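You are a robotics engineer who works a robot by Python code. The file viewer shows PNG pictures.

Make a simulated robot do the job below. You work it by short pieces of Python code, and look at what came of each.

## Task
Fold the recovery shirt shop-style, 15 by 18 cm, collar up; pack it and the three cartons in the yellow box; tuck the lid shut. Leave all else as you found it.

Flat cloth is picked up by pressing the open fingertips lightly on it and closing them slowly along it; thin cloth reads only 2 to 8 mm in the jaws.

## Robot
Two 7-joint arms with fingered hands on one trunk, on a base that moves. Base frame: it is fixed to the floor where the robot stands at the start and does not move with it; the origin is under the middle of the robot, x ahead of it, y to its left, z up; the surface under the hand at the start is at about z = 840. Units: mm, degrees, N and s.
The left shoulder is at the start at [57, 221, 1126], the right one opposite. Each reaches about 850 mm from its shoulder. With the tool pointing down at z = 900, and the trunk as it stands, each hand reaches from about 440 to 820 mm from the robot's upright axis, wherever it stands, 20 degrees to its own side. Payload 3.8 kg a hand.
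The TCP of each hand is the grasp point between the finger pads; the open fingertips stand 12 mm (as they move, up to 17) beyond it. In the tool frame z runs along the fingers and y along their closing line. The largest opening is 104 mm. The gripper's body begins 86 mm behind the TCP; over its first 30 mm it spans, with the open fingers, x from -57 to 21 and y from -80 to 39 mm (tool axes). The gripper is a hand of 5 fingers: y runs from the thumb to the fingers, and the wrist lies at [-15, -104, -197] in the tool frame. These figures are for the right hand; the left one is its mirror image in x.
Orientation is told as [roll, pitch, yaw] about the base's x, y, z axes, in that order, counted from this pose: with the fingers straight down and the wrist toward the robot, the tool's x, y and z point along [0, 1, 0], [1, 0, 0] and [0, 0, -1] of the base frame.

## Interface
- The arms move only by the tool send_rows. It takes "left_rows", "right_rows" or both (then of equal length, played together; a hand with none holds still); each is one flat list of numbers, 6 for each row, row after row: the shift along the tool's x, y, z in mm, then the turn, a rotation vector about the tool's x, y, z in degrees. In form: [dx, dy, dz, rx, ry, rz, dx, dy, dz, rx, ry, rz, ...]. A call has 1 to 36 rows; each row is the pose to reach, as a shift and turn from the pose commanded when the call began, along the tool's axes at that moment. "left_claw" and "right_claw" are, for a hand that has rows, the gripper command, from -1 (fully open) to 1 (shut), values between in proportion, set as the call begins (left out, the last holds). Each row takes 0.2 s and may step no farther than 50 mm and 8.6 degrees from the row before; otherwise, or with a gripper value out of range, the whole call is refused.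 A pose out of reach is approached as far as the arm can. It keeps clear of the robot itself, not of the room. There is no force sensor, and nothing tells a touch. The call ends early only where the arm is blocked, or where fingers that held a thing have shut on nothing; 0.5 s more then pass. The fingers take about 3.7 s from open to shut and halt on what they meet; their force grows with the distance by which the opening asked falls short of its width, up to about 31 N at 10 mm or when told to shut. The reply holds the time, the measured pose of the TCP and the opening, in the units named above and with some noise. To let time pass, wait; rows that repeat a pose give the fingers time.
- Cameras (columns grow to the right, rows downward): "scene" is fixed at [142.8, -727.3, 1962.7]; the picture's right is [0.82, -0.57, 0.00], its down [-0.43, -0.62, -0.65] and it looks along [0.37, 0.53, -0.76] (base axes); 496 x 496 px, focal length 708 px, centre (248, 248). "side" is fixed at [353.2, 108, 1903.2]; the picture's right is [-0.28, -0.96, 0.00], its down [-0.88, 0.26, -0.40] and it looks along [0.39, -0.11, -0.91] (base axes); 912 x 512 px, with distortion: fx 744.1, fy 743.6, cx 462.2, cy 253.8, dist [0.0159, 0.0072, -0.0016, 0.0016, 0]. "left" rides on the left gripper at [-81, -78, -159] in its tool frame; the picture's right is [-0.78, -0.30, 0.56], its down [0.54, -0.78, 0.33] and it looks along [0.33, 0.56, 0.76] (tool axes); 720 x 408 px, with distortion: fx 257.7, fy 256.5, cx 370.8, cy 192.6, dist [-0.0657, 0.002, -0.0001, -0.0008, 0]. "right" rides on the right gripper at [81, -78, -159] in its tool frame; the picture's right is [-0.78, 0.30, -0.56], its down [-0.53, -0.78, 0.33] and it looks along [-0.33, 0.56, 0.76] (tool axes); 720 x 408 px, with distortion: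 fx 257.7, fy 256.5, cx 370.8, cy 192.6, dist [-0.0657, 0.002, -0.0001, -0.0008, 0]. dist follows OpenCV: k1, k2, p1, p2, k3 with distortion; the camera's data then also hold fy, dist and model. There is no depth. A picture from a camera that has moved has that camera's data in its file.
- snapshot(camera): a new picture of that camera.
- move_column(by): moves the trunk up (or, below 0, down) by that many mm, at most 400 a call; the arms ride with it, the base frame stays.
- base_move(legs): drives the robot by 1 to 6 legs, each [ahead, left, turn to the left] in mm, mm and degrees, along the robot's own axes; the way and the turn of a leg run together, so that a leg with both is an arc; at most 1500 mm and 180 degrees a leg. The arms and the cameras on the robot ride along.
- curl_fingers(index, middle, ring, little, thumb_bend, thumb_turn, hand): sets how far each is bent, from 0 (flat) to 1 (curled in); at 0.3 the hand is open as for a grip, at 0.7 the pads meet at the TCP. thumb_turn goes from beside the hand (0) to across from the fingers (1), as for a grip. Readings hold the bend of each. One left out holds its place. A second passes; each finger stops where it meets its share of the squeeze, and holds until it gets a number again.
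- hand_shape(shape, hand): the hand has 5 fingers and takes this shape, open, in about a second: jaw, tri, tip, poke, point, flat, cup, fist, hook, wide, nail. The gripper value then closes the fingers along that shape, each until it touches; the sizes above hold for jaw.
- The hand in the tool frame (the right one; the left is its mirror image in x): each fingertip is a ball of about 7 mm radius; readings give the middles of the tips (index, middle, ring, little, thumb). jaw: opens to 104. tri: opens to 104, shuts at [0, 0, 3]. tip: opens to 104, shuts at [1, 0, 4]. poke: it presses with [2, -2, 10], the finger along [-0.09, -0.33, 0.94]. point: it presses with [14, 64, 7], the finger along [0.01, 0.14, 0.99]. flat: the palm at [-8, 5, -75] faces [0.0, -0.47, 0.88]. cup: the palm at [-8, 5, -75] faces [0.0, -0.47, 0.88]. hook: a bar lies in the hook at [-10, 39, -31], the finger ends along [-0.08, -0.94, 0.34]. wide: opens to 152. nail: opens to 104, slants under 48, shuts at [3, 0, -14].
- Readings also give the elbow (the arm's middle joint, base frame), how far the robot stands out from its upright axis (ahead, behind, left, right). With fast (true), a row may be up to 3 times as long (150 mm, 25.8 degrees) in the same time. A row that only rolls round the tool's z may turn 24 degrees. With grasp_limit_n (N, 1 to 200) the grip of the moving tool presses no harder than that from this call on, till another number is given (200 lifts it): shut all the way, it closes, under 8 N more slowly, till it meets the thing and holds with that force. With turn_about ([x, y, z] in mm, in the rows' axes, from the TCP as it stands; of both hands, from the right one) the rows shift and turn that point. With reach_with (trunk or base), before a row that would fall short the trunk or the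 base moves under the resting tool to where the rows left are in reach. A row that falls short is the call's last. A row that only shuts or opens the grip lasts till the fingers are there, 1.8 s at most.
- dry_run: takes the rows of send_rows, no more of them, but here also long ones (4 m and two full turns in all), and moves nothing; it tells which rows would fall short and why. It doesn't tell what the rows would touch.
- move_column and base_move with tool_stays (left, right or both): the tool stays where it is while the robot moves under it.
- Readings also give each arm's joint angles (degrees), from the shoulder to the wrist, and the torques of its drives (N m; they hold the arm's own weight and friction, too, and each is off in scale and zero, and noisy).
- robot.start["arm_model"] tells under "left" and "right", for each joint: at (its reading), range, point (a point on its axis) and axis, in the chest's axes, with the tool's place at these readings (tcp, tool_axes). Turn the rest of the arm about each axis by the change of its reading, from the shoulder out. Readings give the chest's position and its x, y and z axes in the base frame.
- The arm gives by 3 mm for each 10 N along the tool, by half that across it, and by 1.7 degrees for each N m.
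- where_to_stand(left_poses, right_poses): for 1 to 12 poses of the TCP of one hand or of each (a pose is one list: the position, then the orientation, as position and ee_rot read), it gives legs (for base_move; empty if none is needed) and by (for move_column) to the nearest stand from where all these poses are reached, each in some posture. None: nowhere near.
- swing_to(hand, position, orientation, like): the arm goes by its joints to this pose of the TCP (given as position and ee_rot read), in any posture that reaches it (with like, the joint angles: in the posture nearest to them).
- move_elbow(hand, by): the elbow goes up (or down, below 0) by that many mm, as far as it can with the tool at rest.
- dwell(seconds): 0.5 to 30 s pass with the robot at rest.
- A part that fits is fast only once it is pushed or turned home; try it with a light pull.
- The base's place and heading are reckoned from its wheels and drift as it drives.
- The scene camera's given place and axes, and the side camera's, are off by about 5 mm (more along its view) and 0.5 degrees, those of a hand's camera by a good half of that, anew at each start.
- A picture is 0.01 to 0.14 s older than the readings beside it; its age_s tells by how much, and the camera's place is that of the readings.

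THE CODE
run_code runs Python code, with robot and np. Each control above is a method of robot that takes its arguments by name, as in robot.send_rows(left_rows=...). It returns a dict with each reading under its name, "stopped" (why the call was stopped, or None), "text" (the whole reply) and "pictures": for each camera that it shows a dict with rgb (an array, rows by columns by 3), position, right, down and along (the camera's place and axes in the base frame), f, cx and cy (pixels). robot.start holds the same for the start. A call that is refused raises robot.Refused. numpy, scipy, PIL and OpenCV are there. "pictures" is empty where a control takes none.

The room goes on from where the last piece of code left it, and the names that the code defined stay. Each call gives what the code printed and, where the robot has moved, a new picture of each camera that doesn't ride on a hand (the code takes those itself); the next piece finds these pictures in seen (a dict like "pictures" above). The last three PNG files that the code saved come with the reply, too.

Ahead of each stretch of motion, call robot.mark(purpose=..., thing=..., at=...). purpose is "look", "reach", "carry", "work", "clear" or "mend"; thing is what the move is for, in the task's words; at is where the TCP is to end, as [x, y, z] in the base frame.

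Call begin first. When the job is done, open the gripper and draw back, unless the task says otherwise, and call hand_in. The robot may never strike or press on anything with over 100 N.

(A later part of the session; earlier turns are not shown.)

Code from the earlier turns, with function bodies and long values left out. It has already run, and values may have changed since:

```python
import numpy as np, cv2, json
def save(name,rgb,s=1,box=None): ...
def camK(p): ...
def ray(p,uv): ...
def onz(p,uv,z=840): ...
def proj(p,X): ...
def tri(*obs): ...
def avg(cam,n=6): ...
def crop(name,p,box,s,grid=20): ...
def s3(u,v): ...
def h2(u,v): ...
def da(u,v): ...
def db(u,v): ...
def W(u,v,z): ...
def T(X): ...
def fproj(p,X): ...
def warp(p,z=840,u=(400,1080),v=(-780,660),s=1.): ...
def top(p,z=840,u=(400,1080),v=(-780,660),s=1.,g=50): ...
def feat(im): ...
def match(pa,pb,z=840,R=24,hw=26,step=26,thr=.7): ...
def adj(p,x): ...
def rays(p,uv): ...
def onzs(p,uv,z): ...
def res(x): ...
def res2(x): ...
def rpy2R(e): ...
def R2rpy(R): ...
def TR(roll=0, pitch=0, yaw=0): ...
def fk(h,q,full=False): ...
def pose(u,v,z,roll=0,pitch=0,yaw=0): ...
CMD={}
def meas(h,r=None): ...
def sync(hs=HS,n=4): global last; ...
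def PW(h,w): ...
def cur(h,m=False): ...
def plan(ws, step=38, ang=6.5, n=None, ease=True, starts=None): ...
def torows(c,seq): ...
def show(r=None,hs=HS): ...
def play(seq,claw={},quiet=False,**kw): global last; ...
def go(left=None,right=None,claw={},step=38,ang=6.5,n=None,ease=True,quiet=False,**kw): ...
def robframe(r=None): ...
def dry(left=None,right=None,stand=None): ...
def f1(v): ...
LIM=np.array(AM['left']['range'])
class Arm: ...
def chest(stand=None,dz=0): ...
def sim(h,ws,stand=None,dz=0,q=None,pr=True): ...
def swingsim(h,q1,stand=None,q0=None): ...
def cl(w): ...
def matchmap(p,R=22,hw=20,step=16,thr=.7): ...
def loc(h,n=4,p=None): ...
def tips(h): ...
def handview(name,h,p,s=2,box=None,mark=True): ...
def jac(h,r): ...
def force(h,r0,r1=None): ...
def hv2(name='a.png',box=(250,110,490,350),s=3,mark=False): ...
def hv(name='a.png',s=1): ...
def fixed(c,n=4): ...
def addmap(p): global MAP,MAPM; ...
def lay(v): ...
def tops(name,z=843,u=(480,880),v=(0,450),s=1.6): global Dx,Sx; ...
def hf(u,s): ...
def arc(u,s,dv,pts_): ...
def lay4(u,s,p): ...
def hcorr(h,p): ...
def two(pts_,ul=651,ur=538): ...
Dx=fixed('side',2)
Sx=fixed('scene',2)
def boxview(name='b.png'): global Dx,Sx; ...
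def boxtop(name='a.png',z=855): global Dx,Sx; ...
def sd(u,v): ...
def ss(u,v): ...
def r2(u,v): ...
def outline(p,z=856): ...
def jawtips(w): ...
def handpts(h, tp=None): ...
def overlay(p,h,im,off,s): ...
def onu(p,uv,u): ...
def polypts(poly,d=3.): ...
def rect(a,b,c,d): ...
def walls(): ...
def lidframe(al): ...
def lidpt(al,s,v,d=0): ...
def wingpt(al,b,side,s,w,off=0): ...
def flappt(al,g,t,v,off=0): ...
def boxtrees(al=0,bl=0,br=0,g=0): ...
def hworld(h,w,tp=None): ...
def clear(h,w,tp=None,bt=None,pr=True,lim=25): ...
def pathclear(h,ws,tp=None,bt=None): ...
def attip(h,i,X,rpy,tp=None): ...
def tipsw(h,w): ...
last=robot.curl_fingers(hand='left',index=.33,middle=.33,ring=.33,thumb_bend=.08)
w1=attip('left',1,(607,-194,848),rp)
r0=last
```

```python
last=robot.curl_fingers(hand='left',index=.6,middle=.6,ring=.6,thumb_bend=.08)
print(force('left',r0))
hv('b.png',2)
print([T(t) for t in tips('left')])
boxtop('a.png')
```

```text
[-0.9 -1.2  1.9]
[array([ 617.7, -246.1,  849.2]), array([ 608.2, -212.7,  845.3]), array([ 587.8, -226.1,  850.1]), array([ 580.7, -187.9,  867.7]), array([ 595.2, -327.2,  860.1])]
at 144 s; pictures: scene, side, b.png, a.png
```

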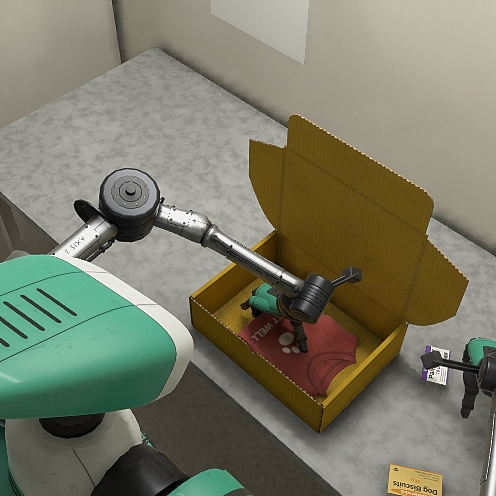

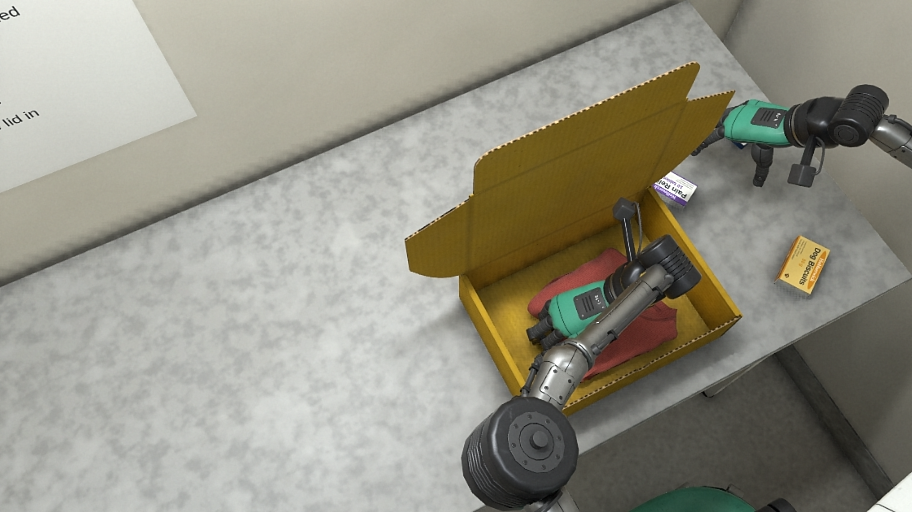

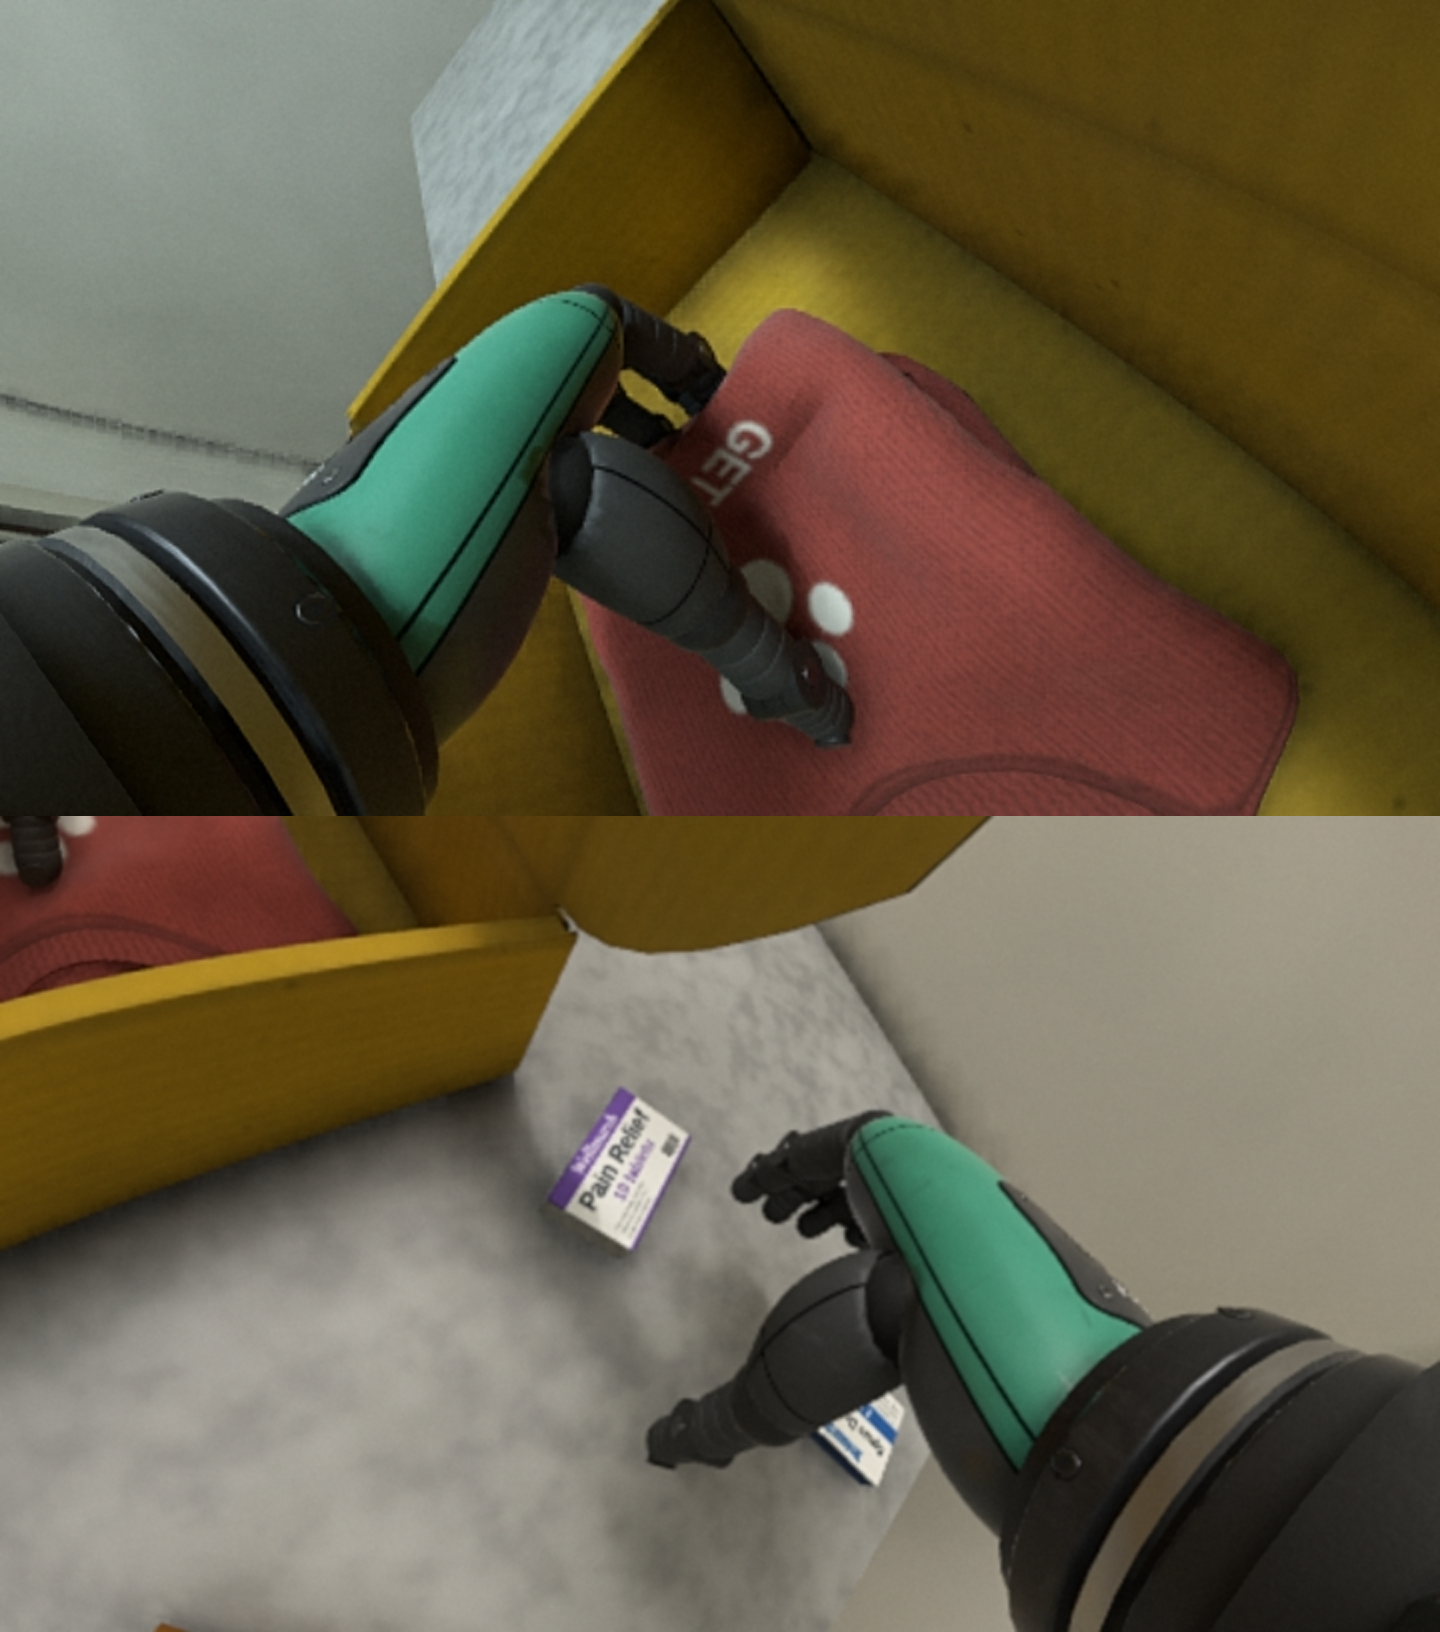

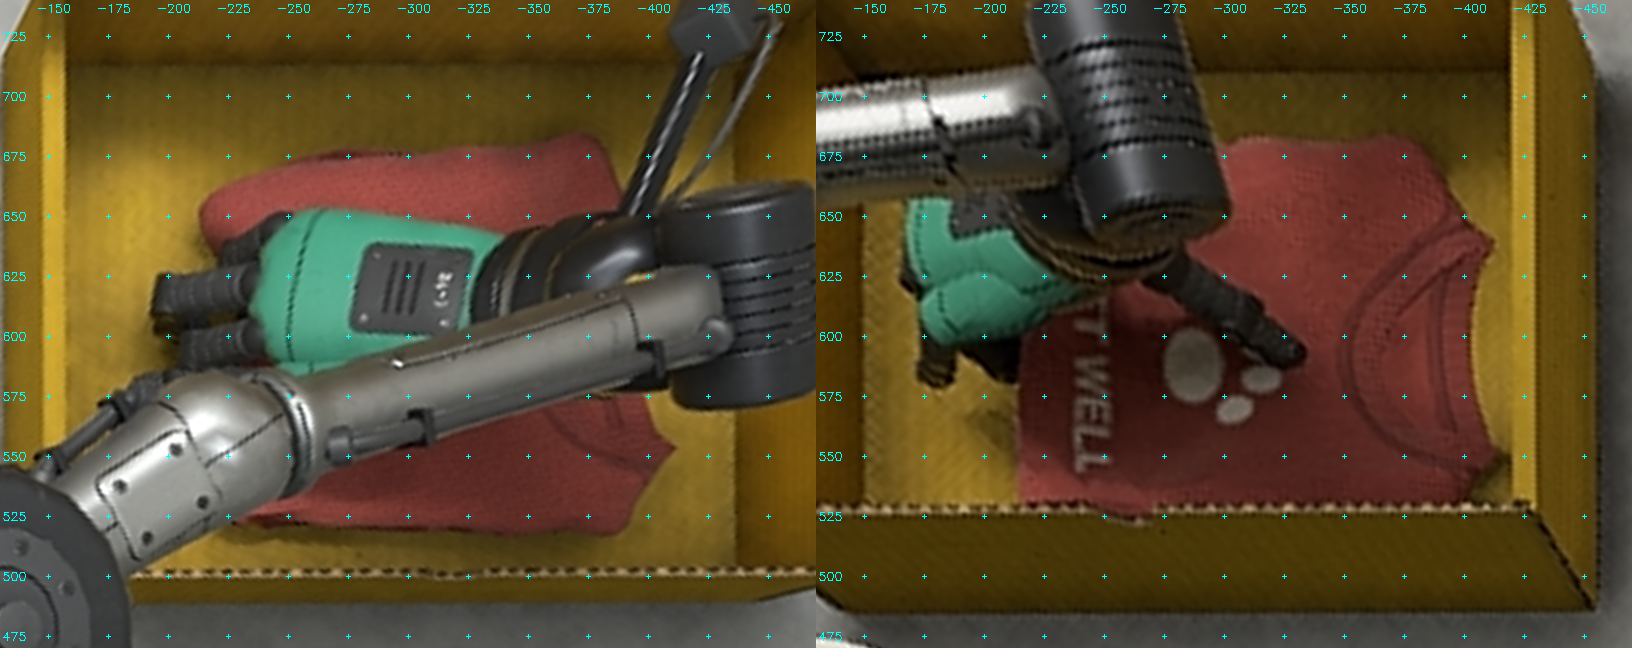

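```python
last=robot.curl_fingers(hand='left',index=.33,middle=.33,ring=.33,thumb_bend=.08)
hv('b.png',2)
print([T(t) for t in tips('left')])
boxtop('a.png')
for du in (42,-58):
    w=list(w1);w[0]+=du;w[2]+=2
    clear('left',w);sim('left',[w])
```

```text
[array([ 626.2, -205.4,  843.1]), array([ 610.8, -200.4,  844.5]), array([ 594.9, -192. ,  849.5]), array([ 580.7, -187.5,  867.7]), array([ 595.4, -326.8,  860.1])]
[ 648 -251  853    0    2   78] {'lid': (-16.9, 'cam'), 'table': (-1.2, 'f0')}
[ 648 -251  853    0    2   78] e0 m13(j6) [ 104    9 -109   74   78 -102  142] elb [ 448  -77 1139] wr [ 618 -346 1053]
[ 548 -251  853    0    2   78] {'walls': (2.1, 'palm'), 'table': (-1.2, 'f0')}
[ 548 -251  853    0    2   78] e0 m12(j7) [ 112   14 -115   99   88  -99  160] elb [ 441  -52 1179] wr [ 518 -346 1053]
at 146 s; pictures: scene, side, b.png, a.png
```

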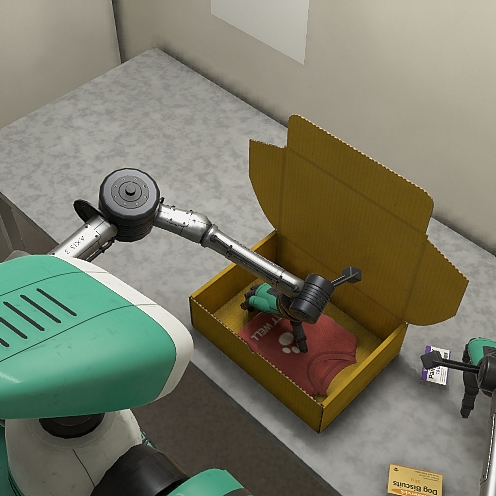

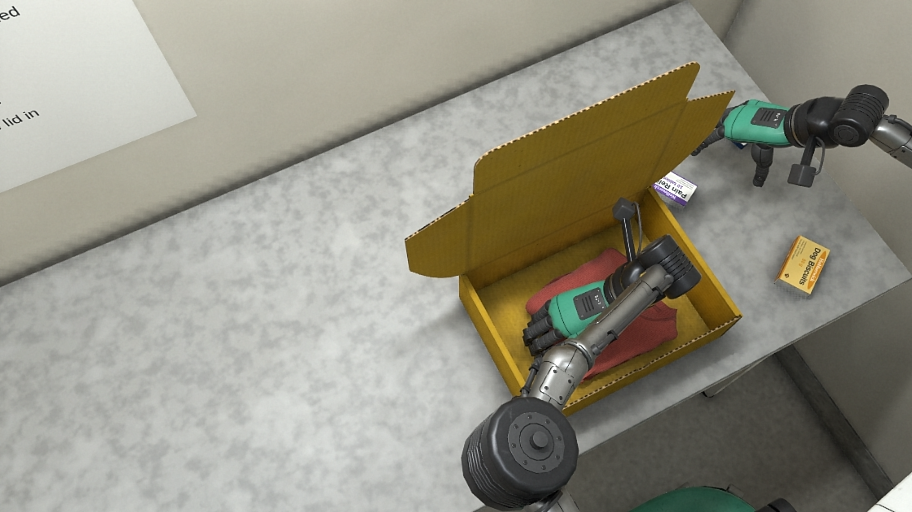

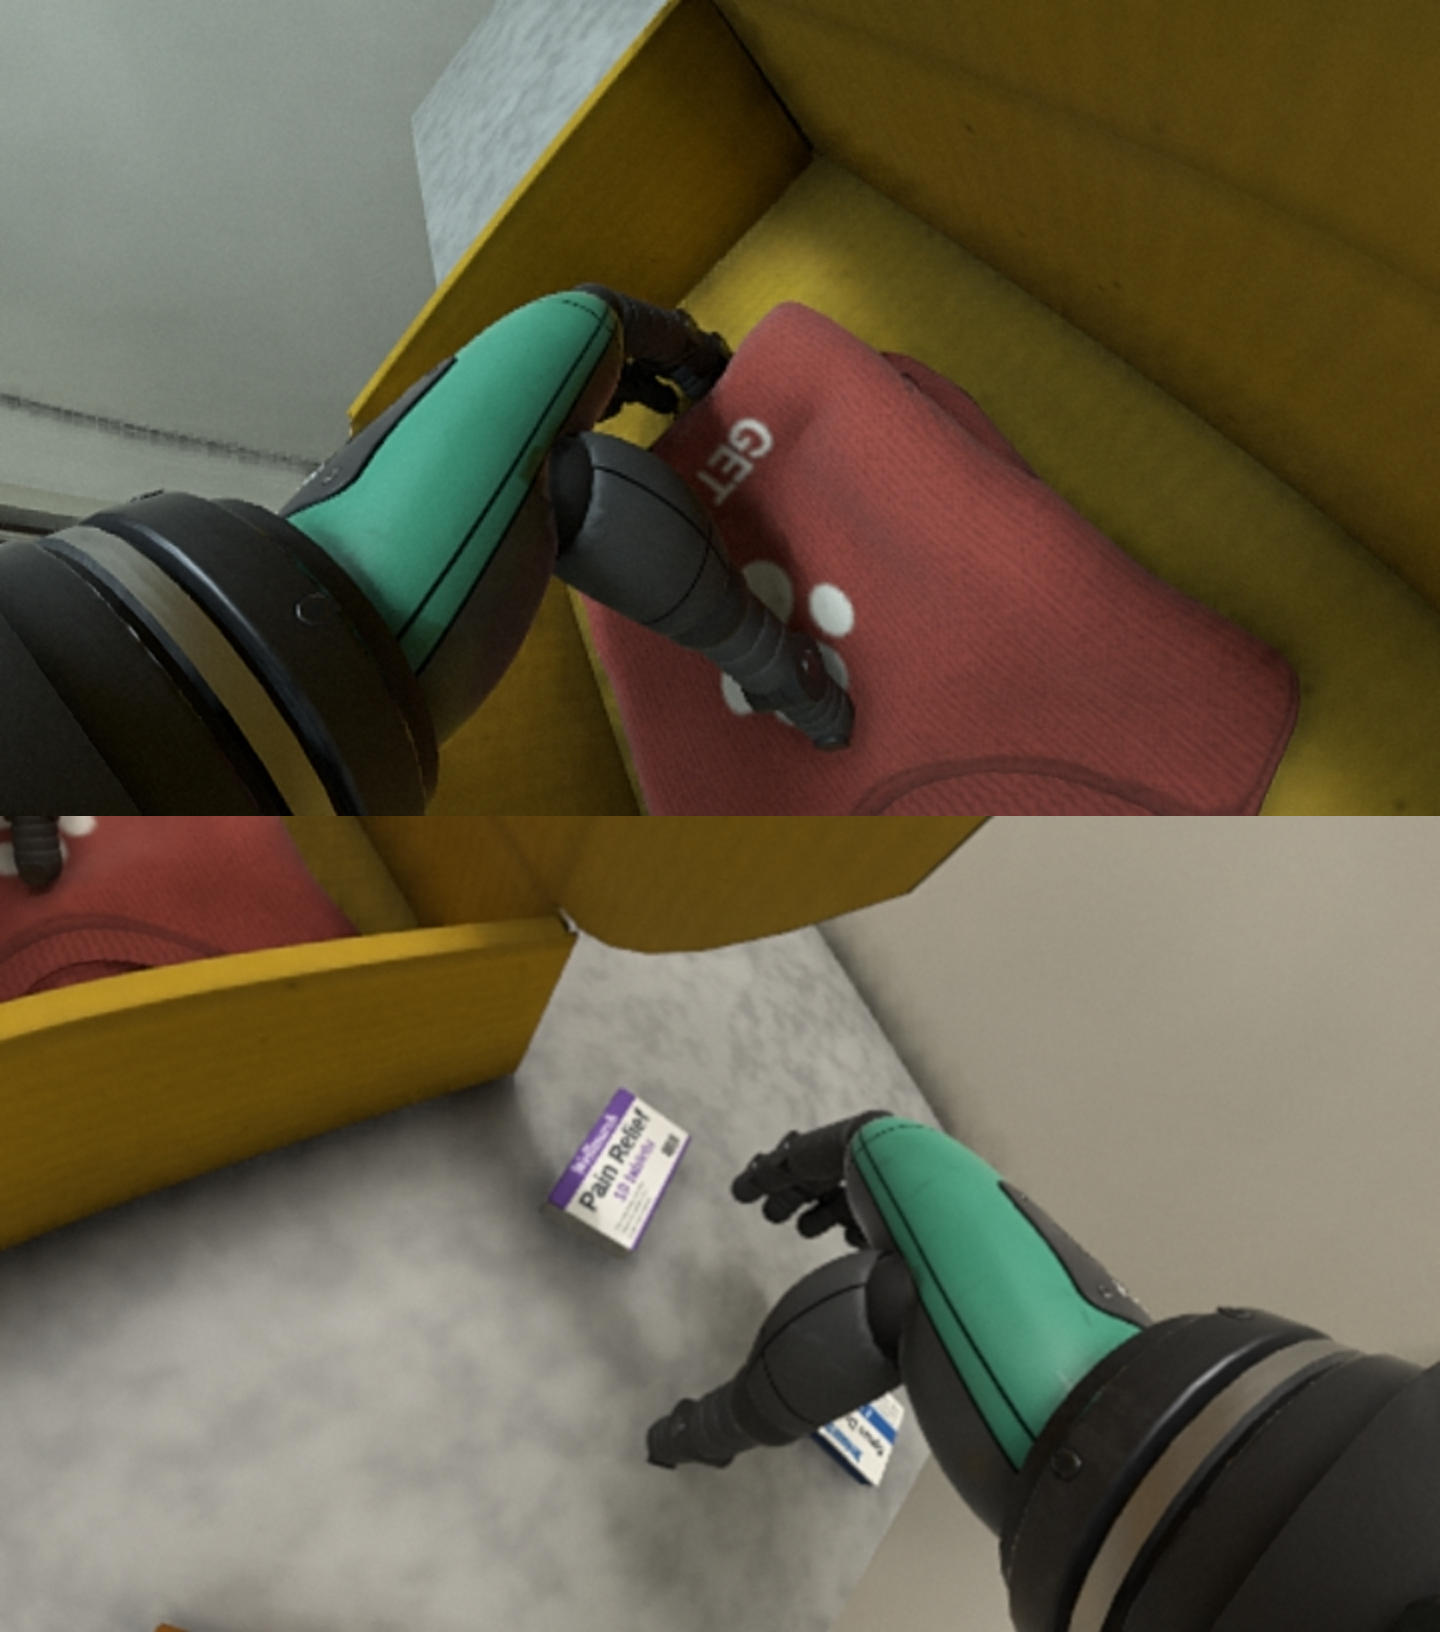

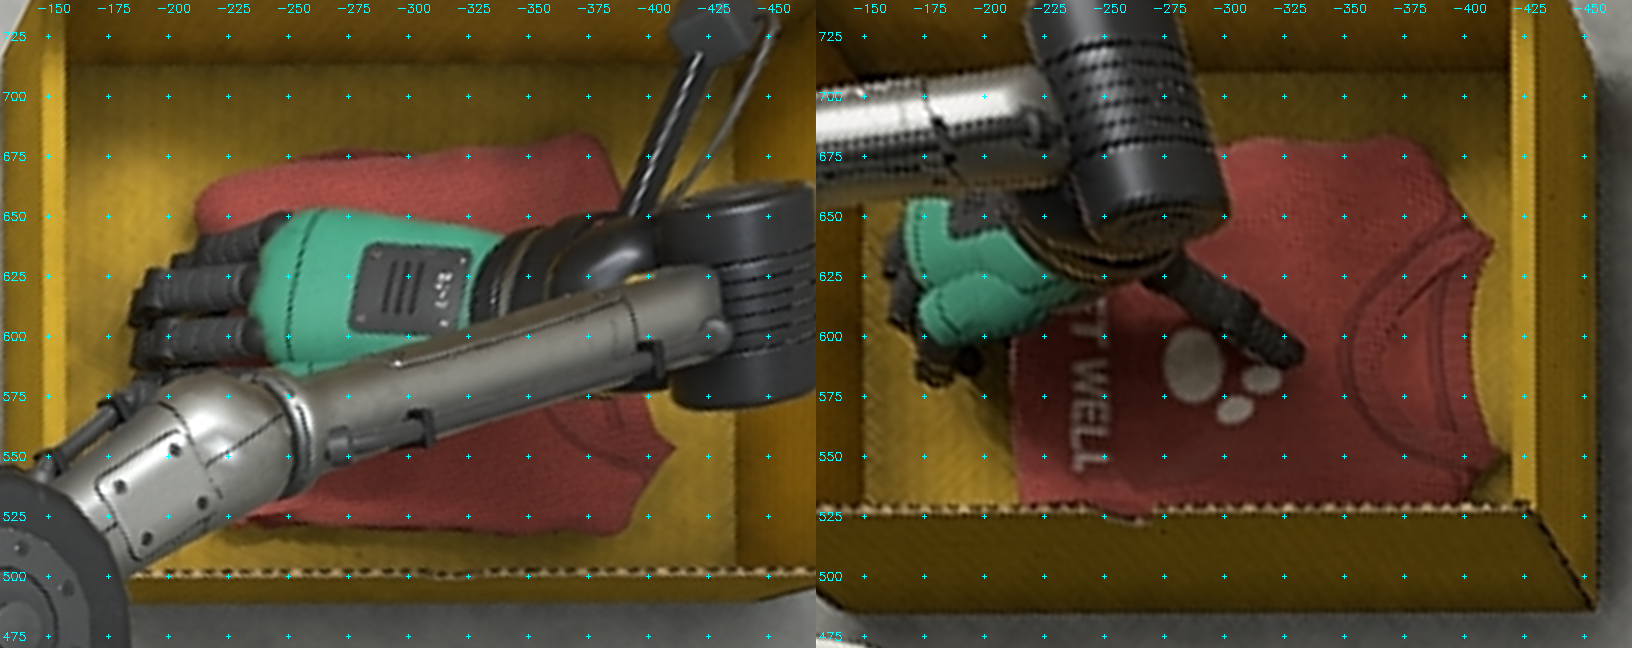

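```python
wa=[604,-246,872,0,2,78];wb=[597,-275,888,0,2,78];wc=[590,-303,880,0,2,78];wd=[589,-307,861,0,2,78];we=[589,-275,861,0,2,78]
sim('left',[wa,wb,wc,wd,we]);pathclear('left',[wa,wb,wc,wd,we])
print(dry(left=[wa,wb,wc,wd,we]))
print(LIM)
save('a.png',np.hstack([crop(Sx,(220,260,400,420),5) if False else cv2.resize(Sx['rgb'][270:420,220:400].astype(np.uint8),None,fx=5,fy=5,interpolation=cv2.INTER_CUBIC)]))
```

```text
[ 604 -246  872    0    2   78] e0 m14(j6) [ 111   13 -113   88   85 -101  150] elb [ 443  -58 1176] wr [ 574 -341 1072]
[ 597 -275  888    0    2   78] e0 m15(j6) [ 115    7 -115   85   91 -100  151] elb [ 441  -85 1193] wr [ 567 -370 1088]
[ 590 -303  880    0    2   78] e0 m14(j6) [ 113    3 -114   82   92 -101  153] elb [ 443 -110 1186] wr [ 560 -398 1080]
[ 589 -307  861    0    2   78] e0 m14(j6) [ 110    2 -113   81   89 -101  153] elb [ 446 -113 1168] wr [ 559 -402 1061]
[ 589 -275  861    0    2   78] e0 m15(j6) [ 110    8 -114   86   87 -100  153] elb [ 445  -82 1172] wr [ 559 -370 1061]
left {'lid': (26.2, 'cam', [605, -247, 864]), 'table': (6.4, 'f0', [589, -304, 861])}
every row is in reach
left fingertips at the last pose, as now bent (base frame): [[640.0, -116.0, 853.0], [624.0, -114.0, 854.0], [608.0, -109.0, 858.0], [593.0, -108.0, 877.0], [633.0, -241.0, 869.0]]
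[[ -66.  170.]
 [ -23.  147.]
 [-147.  147.]
 [   2.  144.]
 [-164.  164.]
 [-115.  115.]
 [-172.  172.]]
at 146 s; pictures: scene, side, a.png
```

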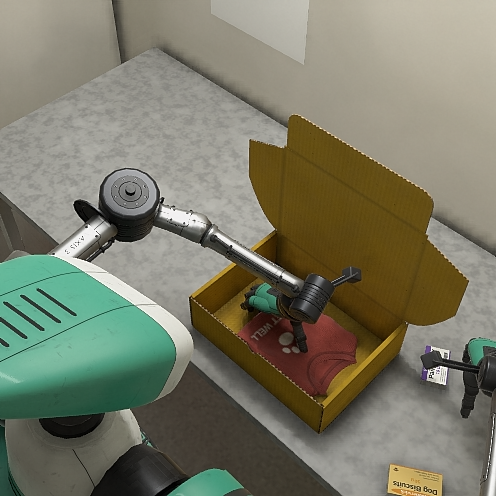

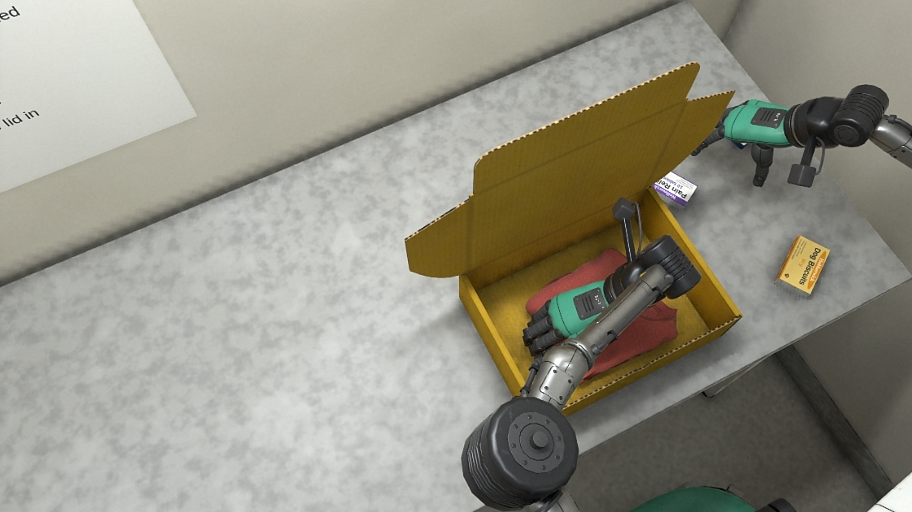

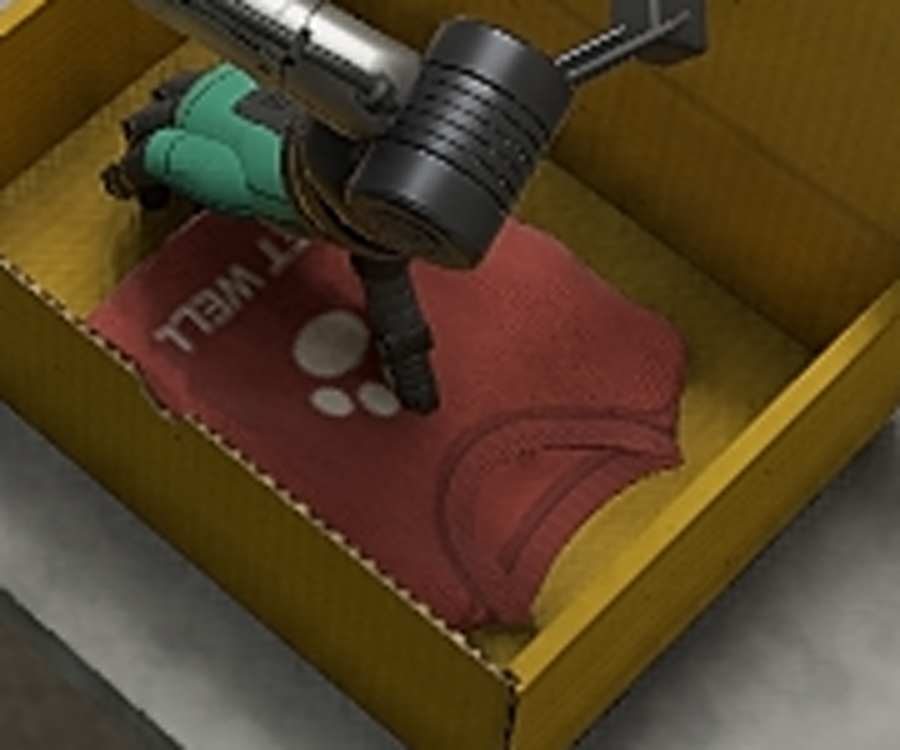

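```python
robot.mark(purpose='work',thing='recovery shirt',at=list(map(float,W(*we[:3]))))
wd=[589,-307,862,0,2,78]
go(left=[wa,wb,wc,wd],step=30)
print(force('left',r0))
hv('b.png',2)
print([T(t) for t in tips('left')])
boxtop('a.png')
```

```text
left at [ 588.5 -305.5  862.2    0.     2.1   77.8] err [-0.5  1.5  0.2] w 115.5 q [107.3, 3.6, -109.9, 81.4, 85.5, -103.5, 153.2] elb [ 447.4 -105.5 1157.1]
[-2.3 -0.9  2.7]
[array([ 610.5, -257.5,  855.1]), array([ 594.5, -253. ,  854.8]), array([ 577. , -248.2,  860. ]), array([ 562.9, -243.7,  878.2]), array([ 577.6, -383. ,  870.7])]
at 147 s; pictures: scene, side, b.png, a.png
```

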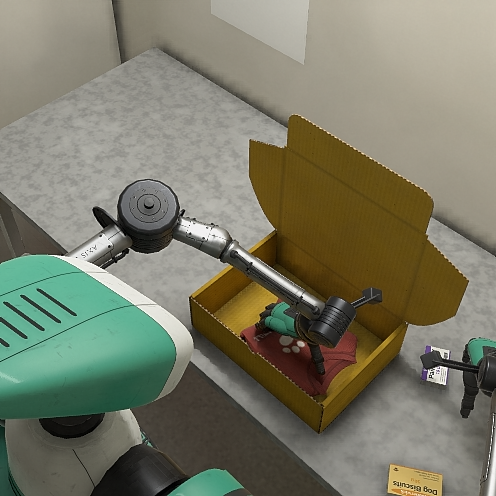

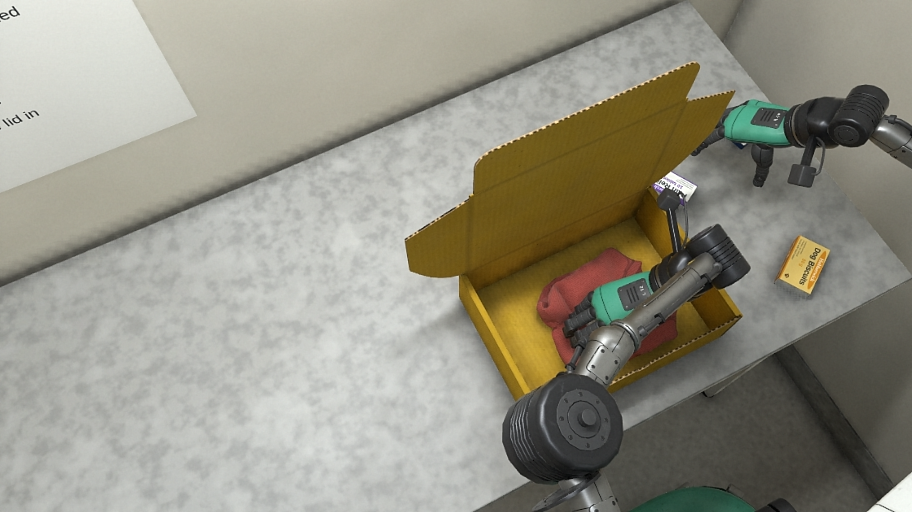

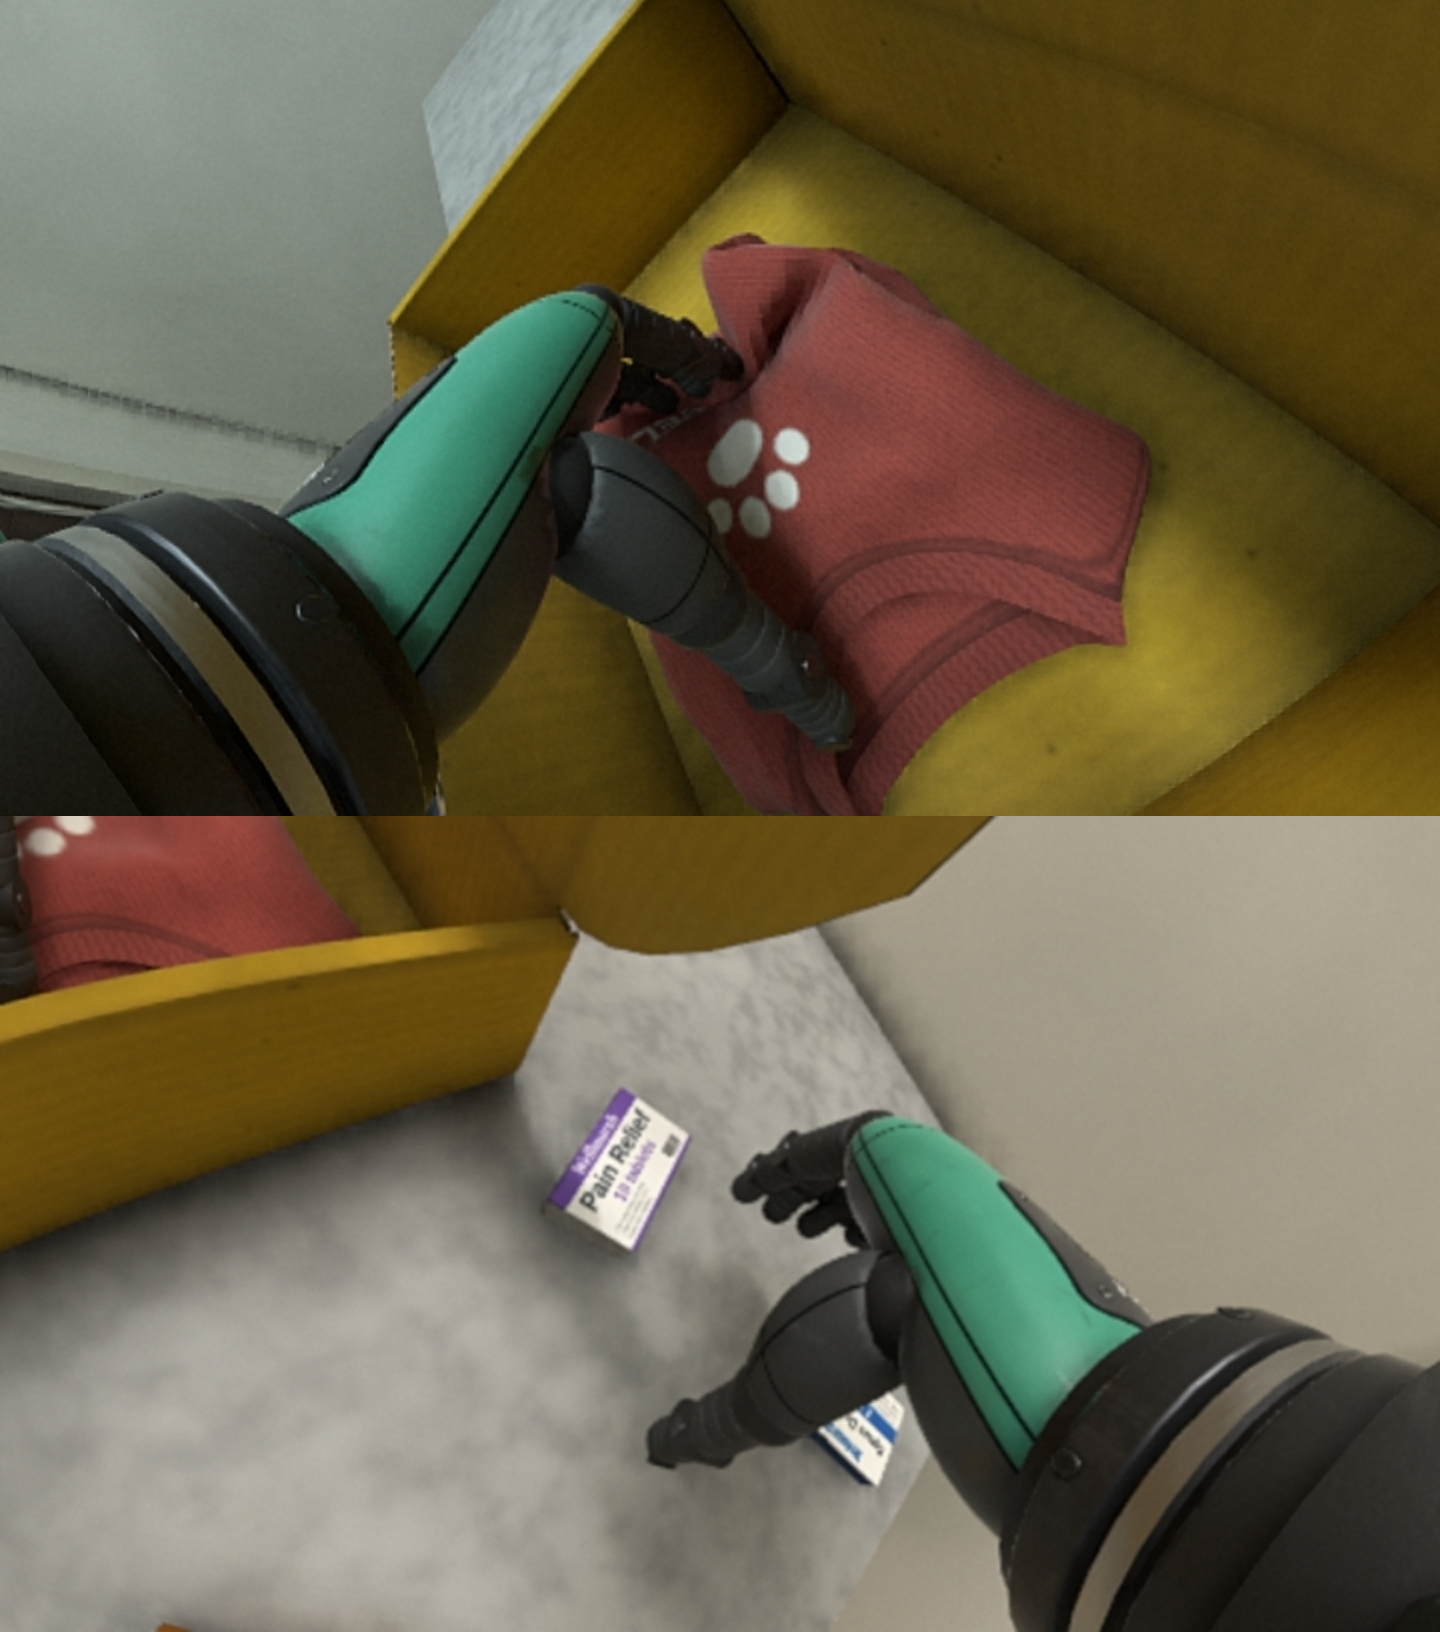

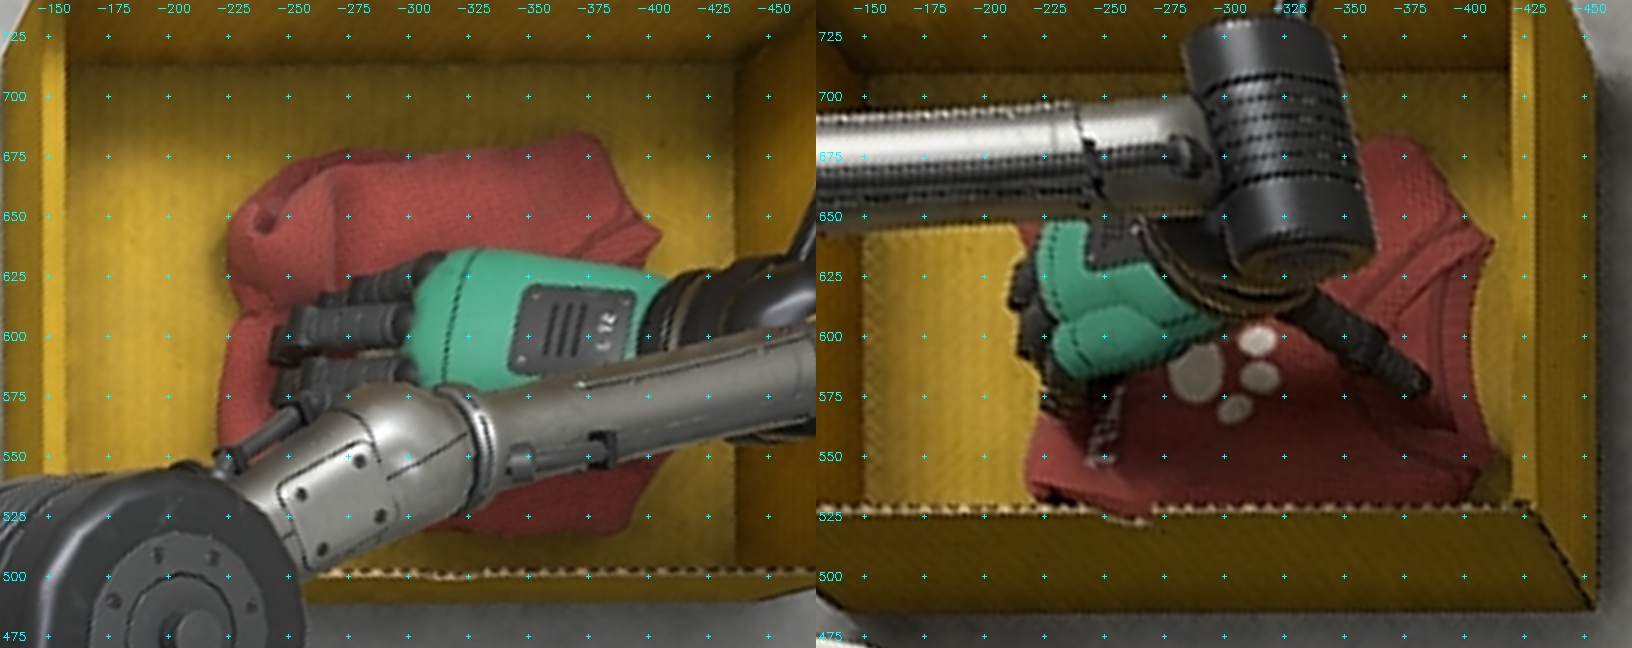

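```python
go(left=[[589,-279,862,0,2,78]],step=10)
print(force('left',r0))
hv('b.png',2)
print([T(t) for t in tips('left')])
boxtop('a.png')
```

```text
left at [ 589.6 -277.6  862.1   -0.1    2.2   77.8] err [0.6 1.4 0.1] w 115.5 q [108.0, 8.9, -110.3, 86.5, 84.3, -102.9, 153.1] elb [ 447.4  -78.  1160. ]
[-0.4 -2.2 -0.1]
[array([ 611.6, -229.5,  854.9]), array([ 595.6, -225. ,  854.6]), array([ 578.1, -220.2,  859.7]), array([ 563.9, -215.7,  877.9]), array([ 578.6, -355. ,  870.7])]
at 149 s; pictures: scene, side, b.png, a.png
```

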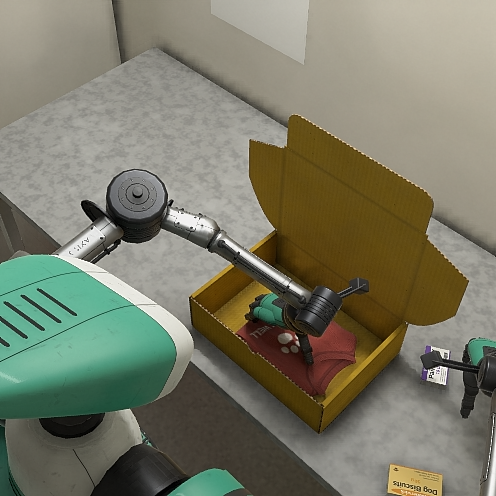

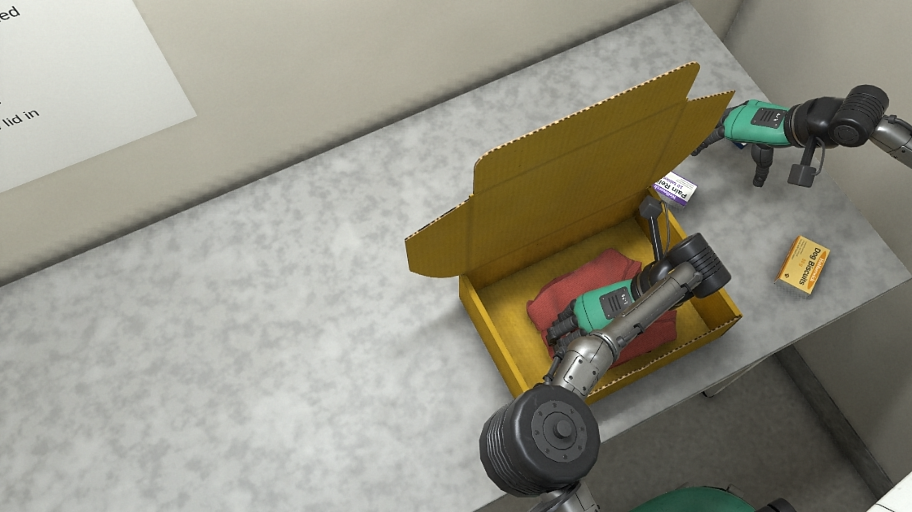

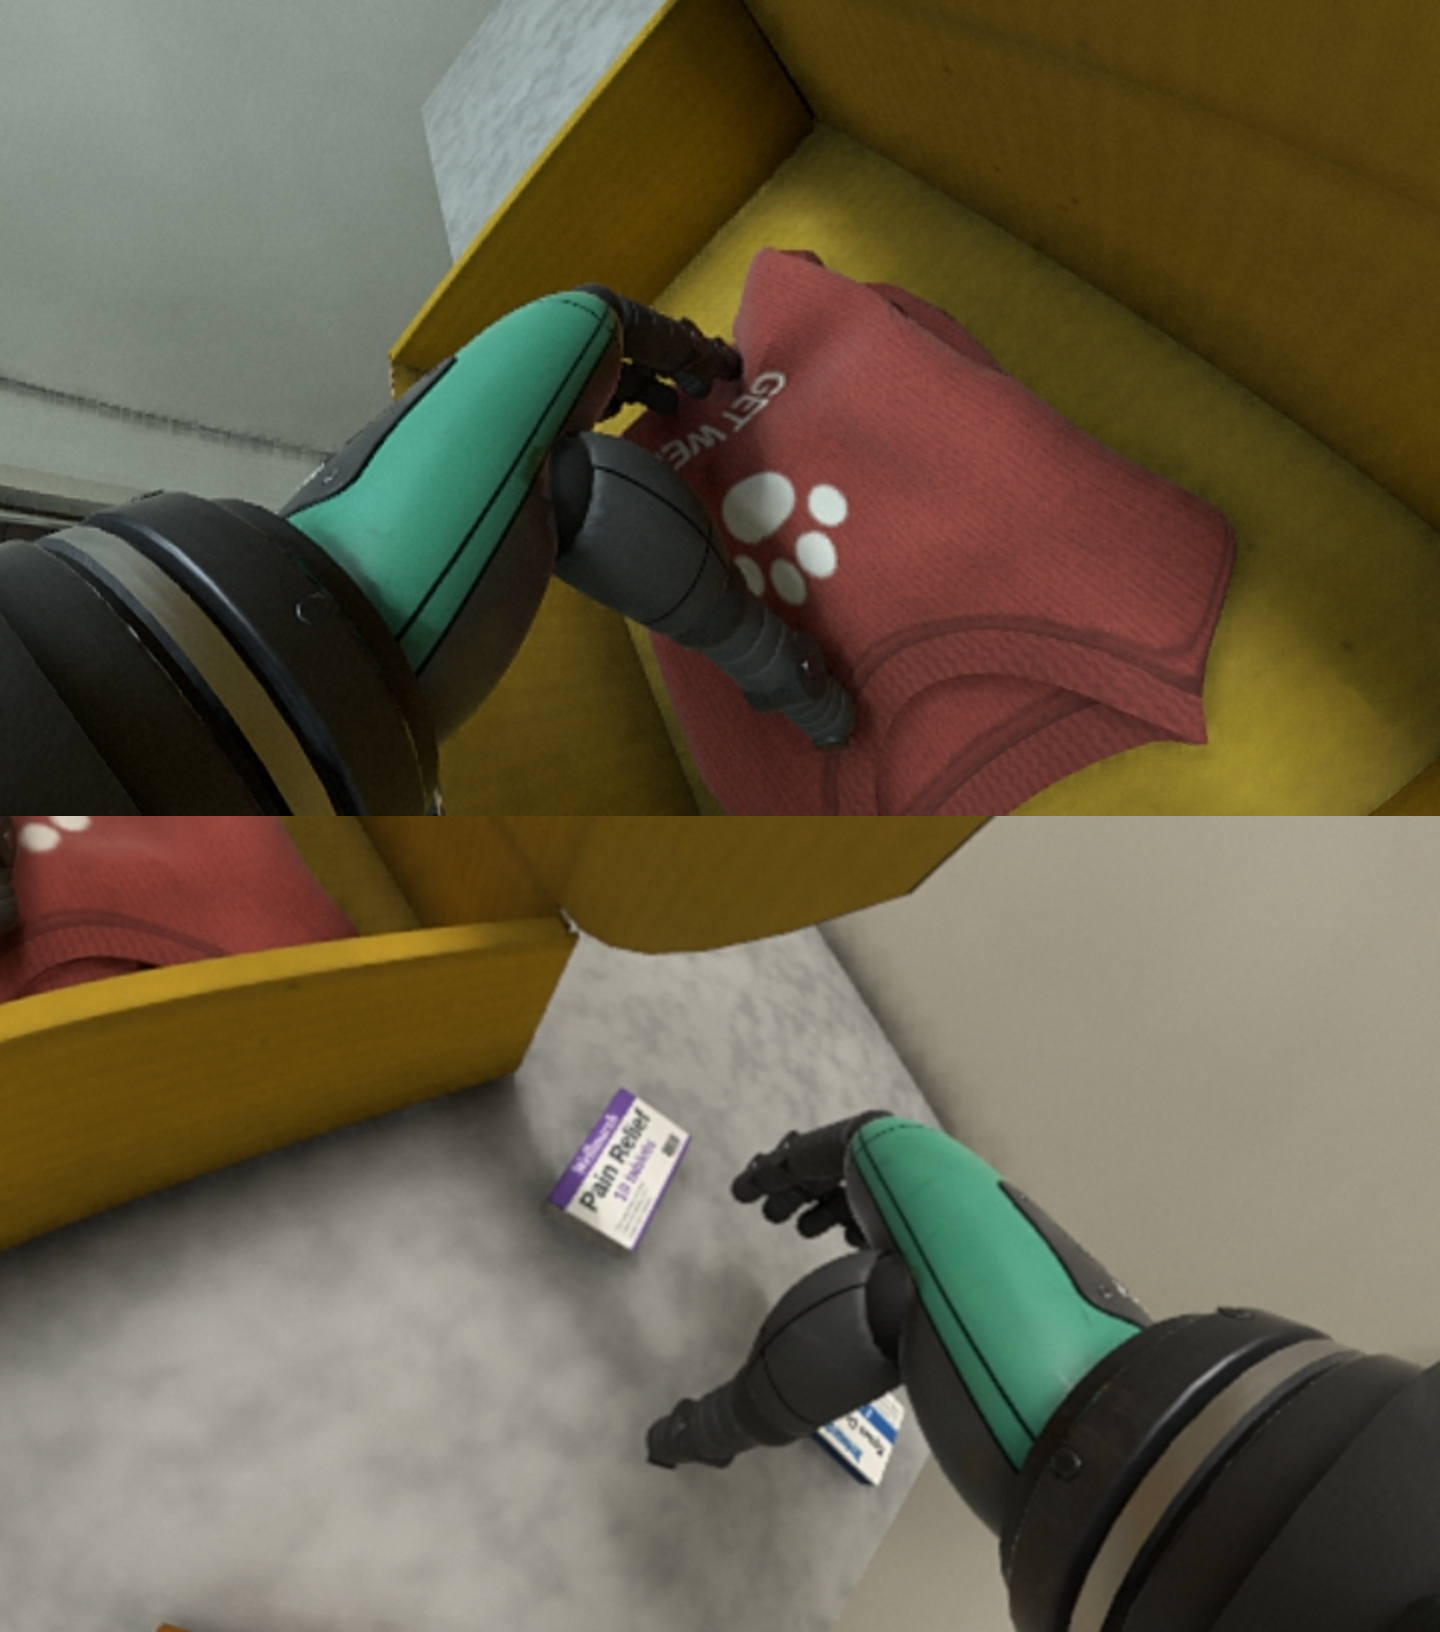

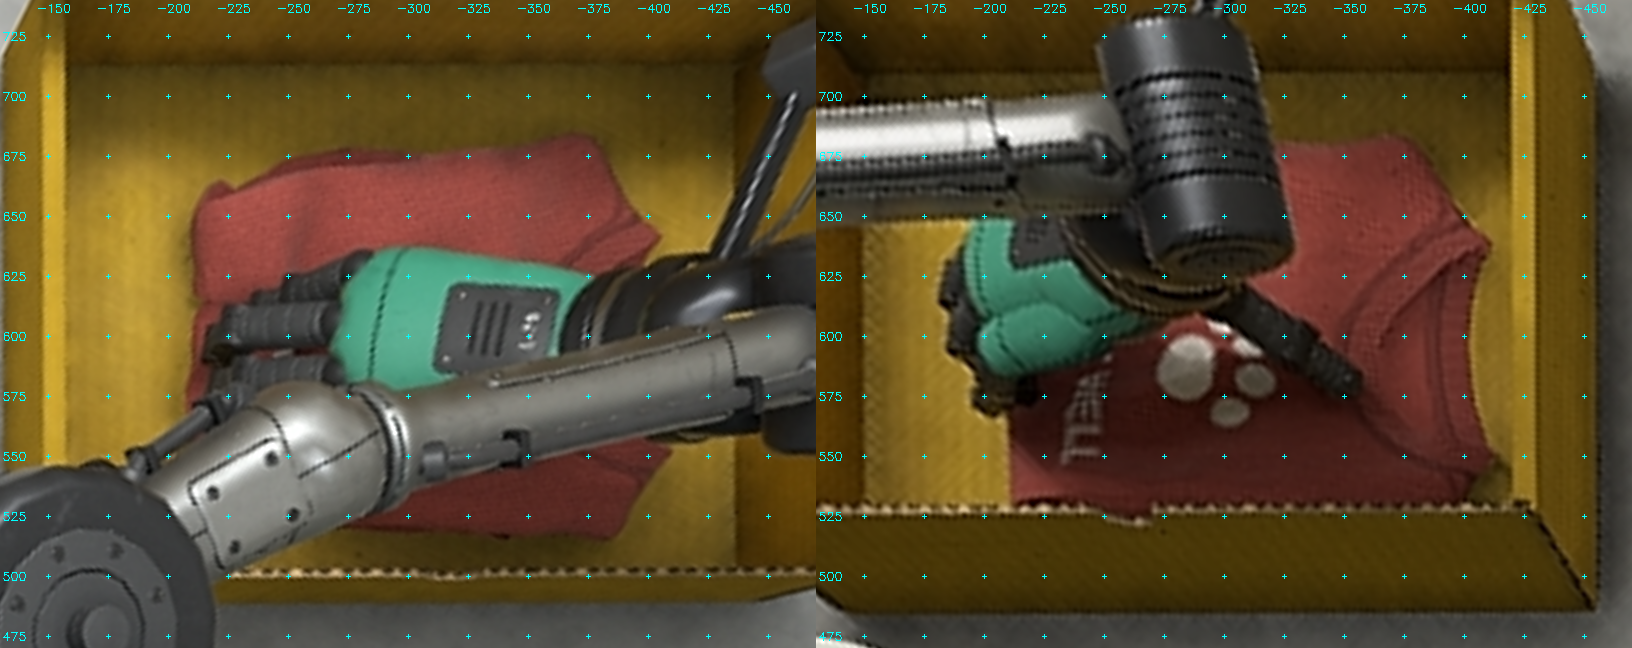

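```python
go(left=[[589,-253,860,0,2,78]],step=10)
print(force('left',r0))
hv('b.png',2)
print([T(t) for t in tips('left')])
boxtop('a.png')
```

```text
left at [ 588.8 -251.8  859.2   -0.1    2.3   77.7] err [-0.2  1.2 -0.8] w 115.5 q [109.2, 13.3, -112.0, 90.6, 83.8, -101.4, 153.0] elb [ 444.4  -55.2 1165.1]
[-0.3 -1.6 -0.5]
[array([ 610.9, -203.8,  851.9]), array([ 594.9, -199.3,  851.6]), array([ 577.5, -194.4,  856.7]), array([ 563.3, -189.9,  874.9]), array([ 577.7, -329.2,  867.9])]
at 150 s; pictures: scene, side, b.png, a.png
```

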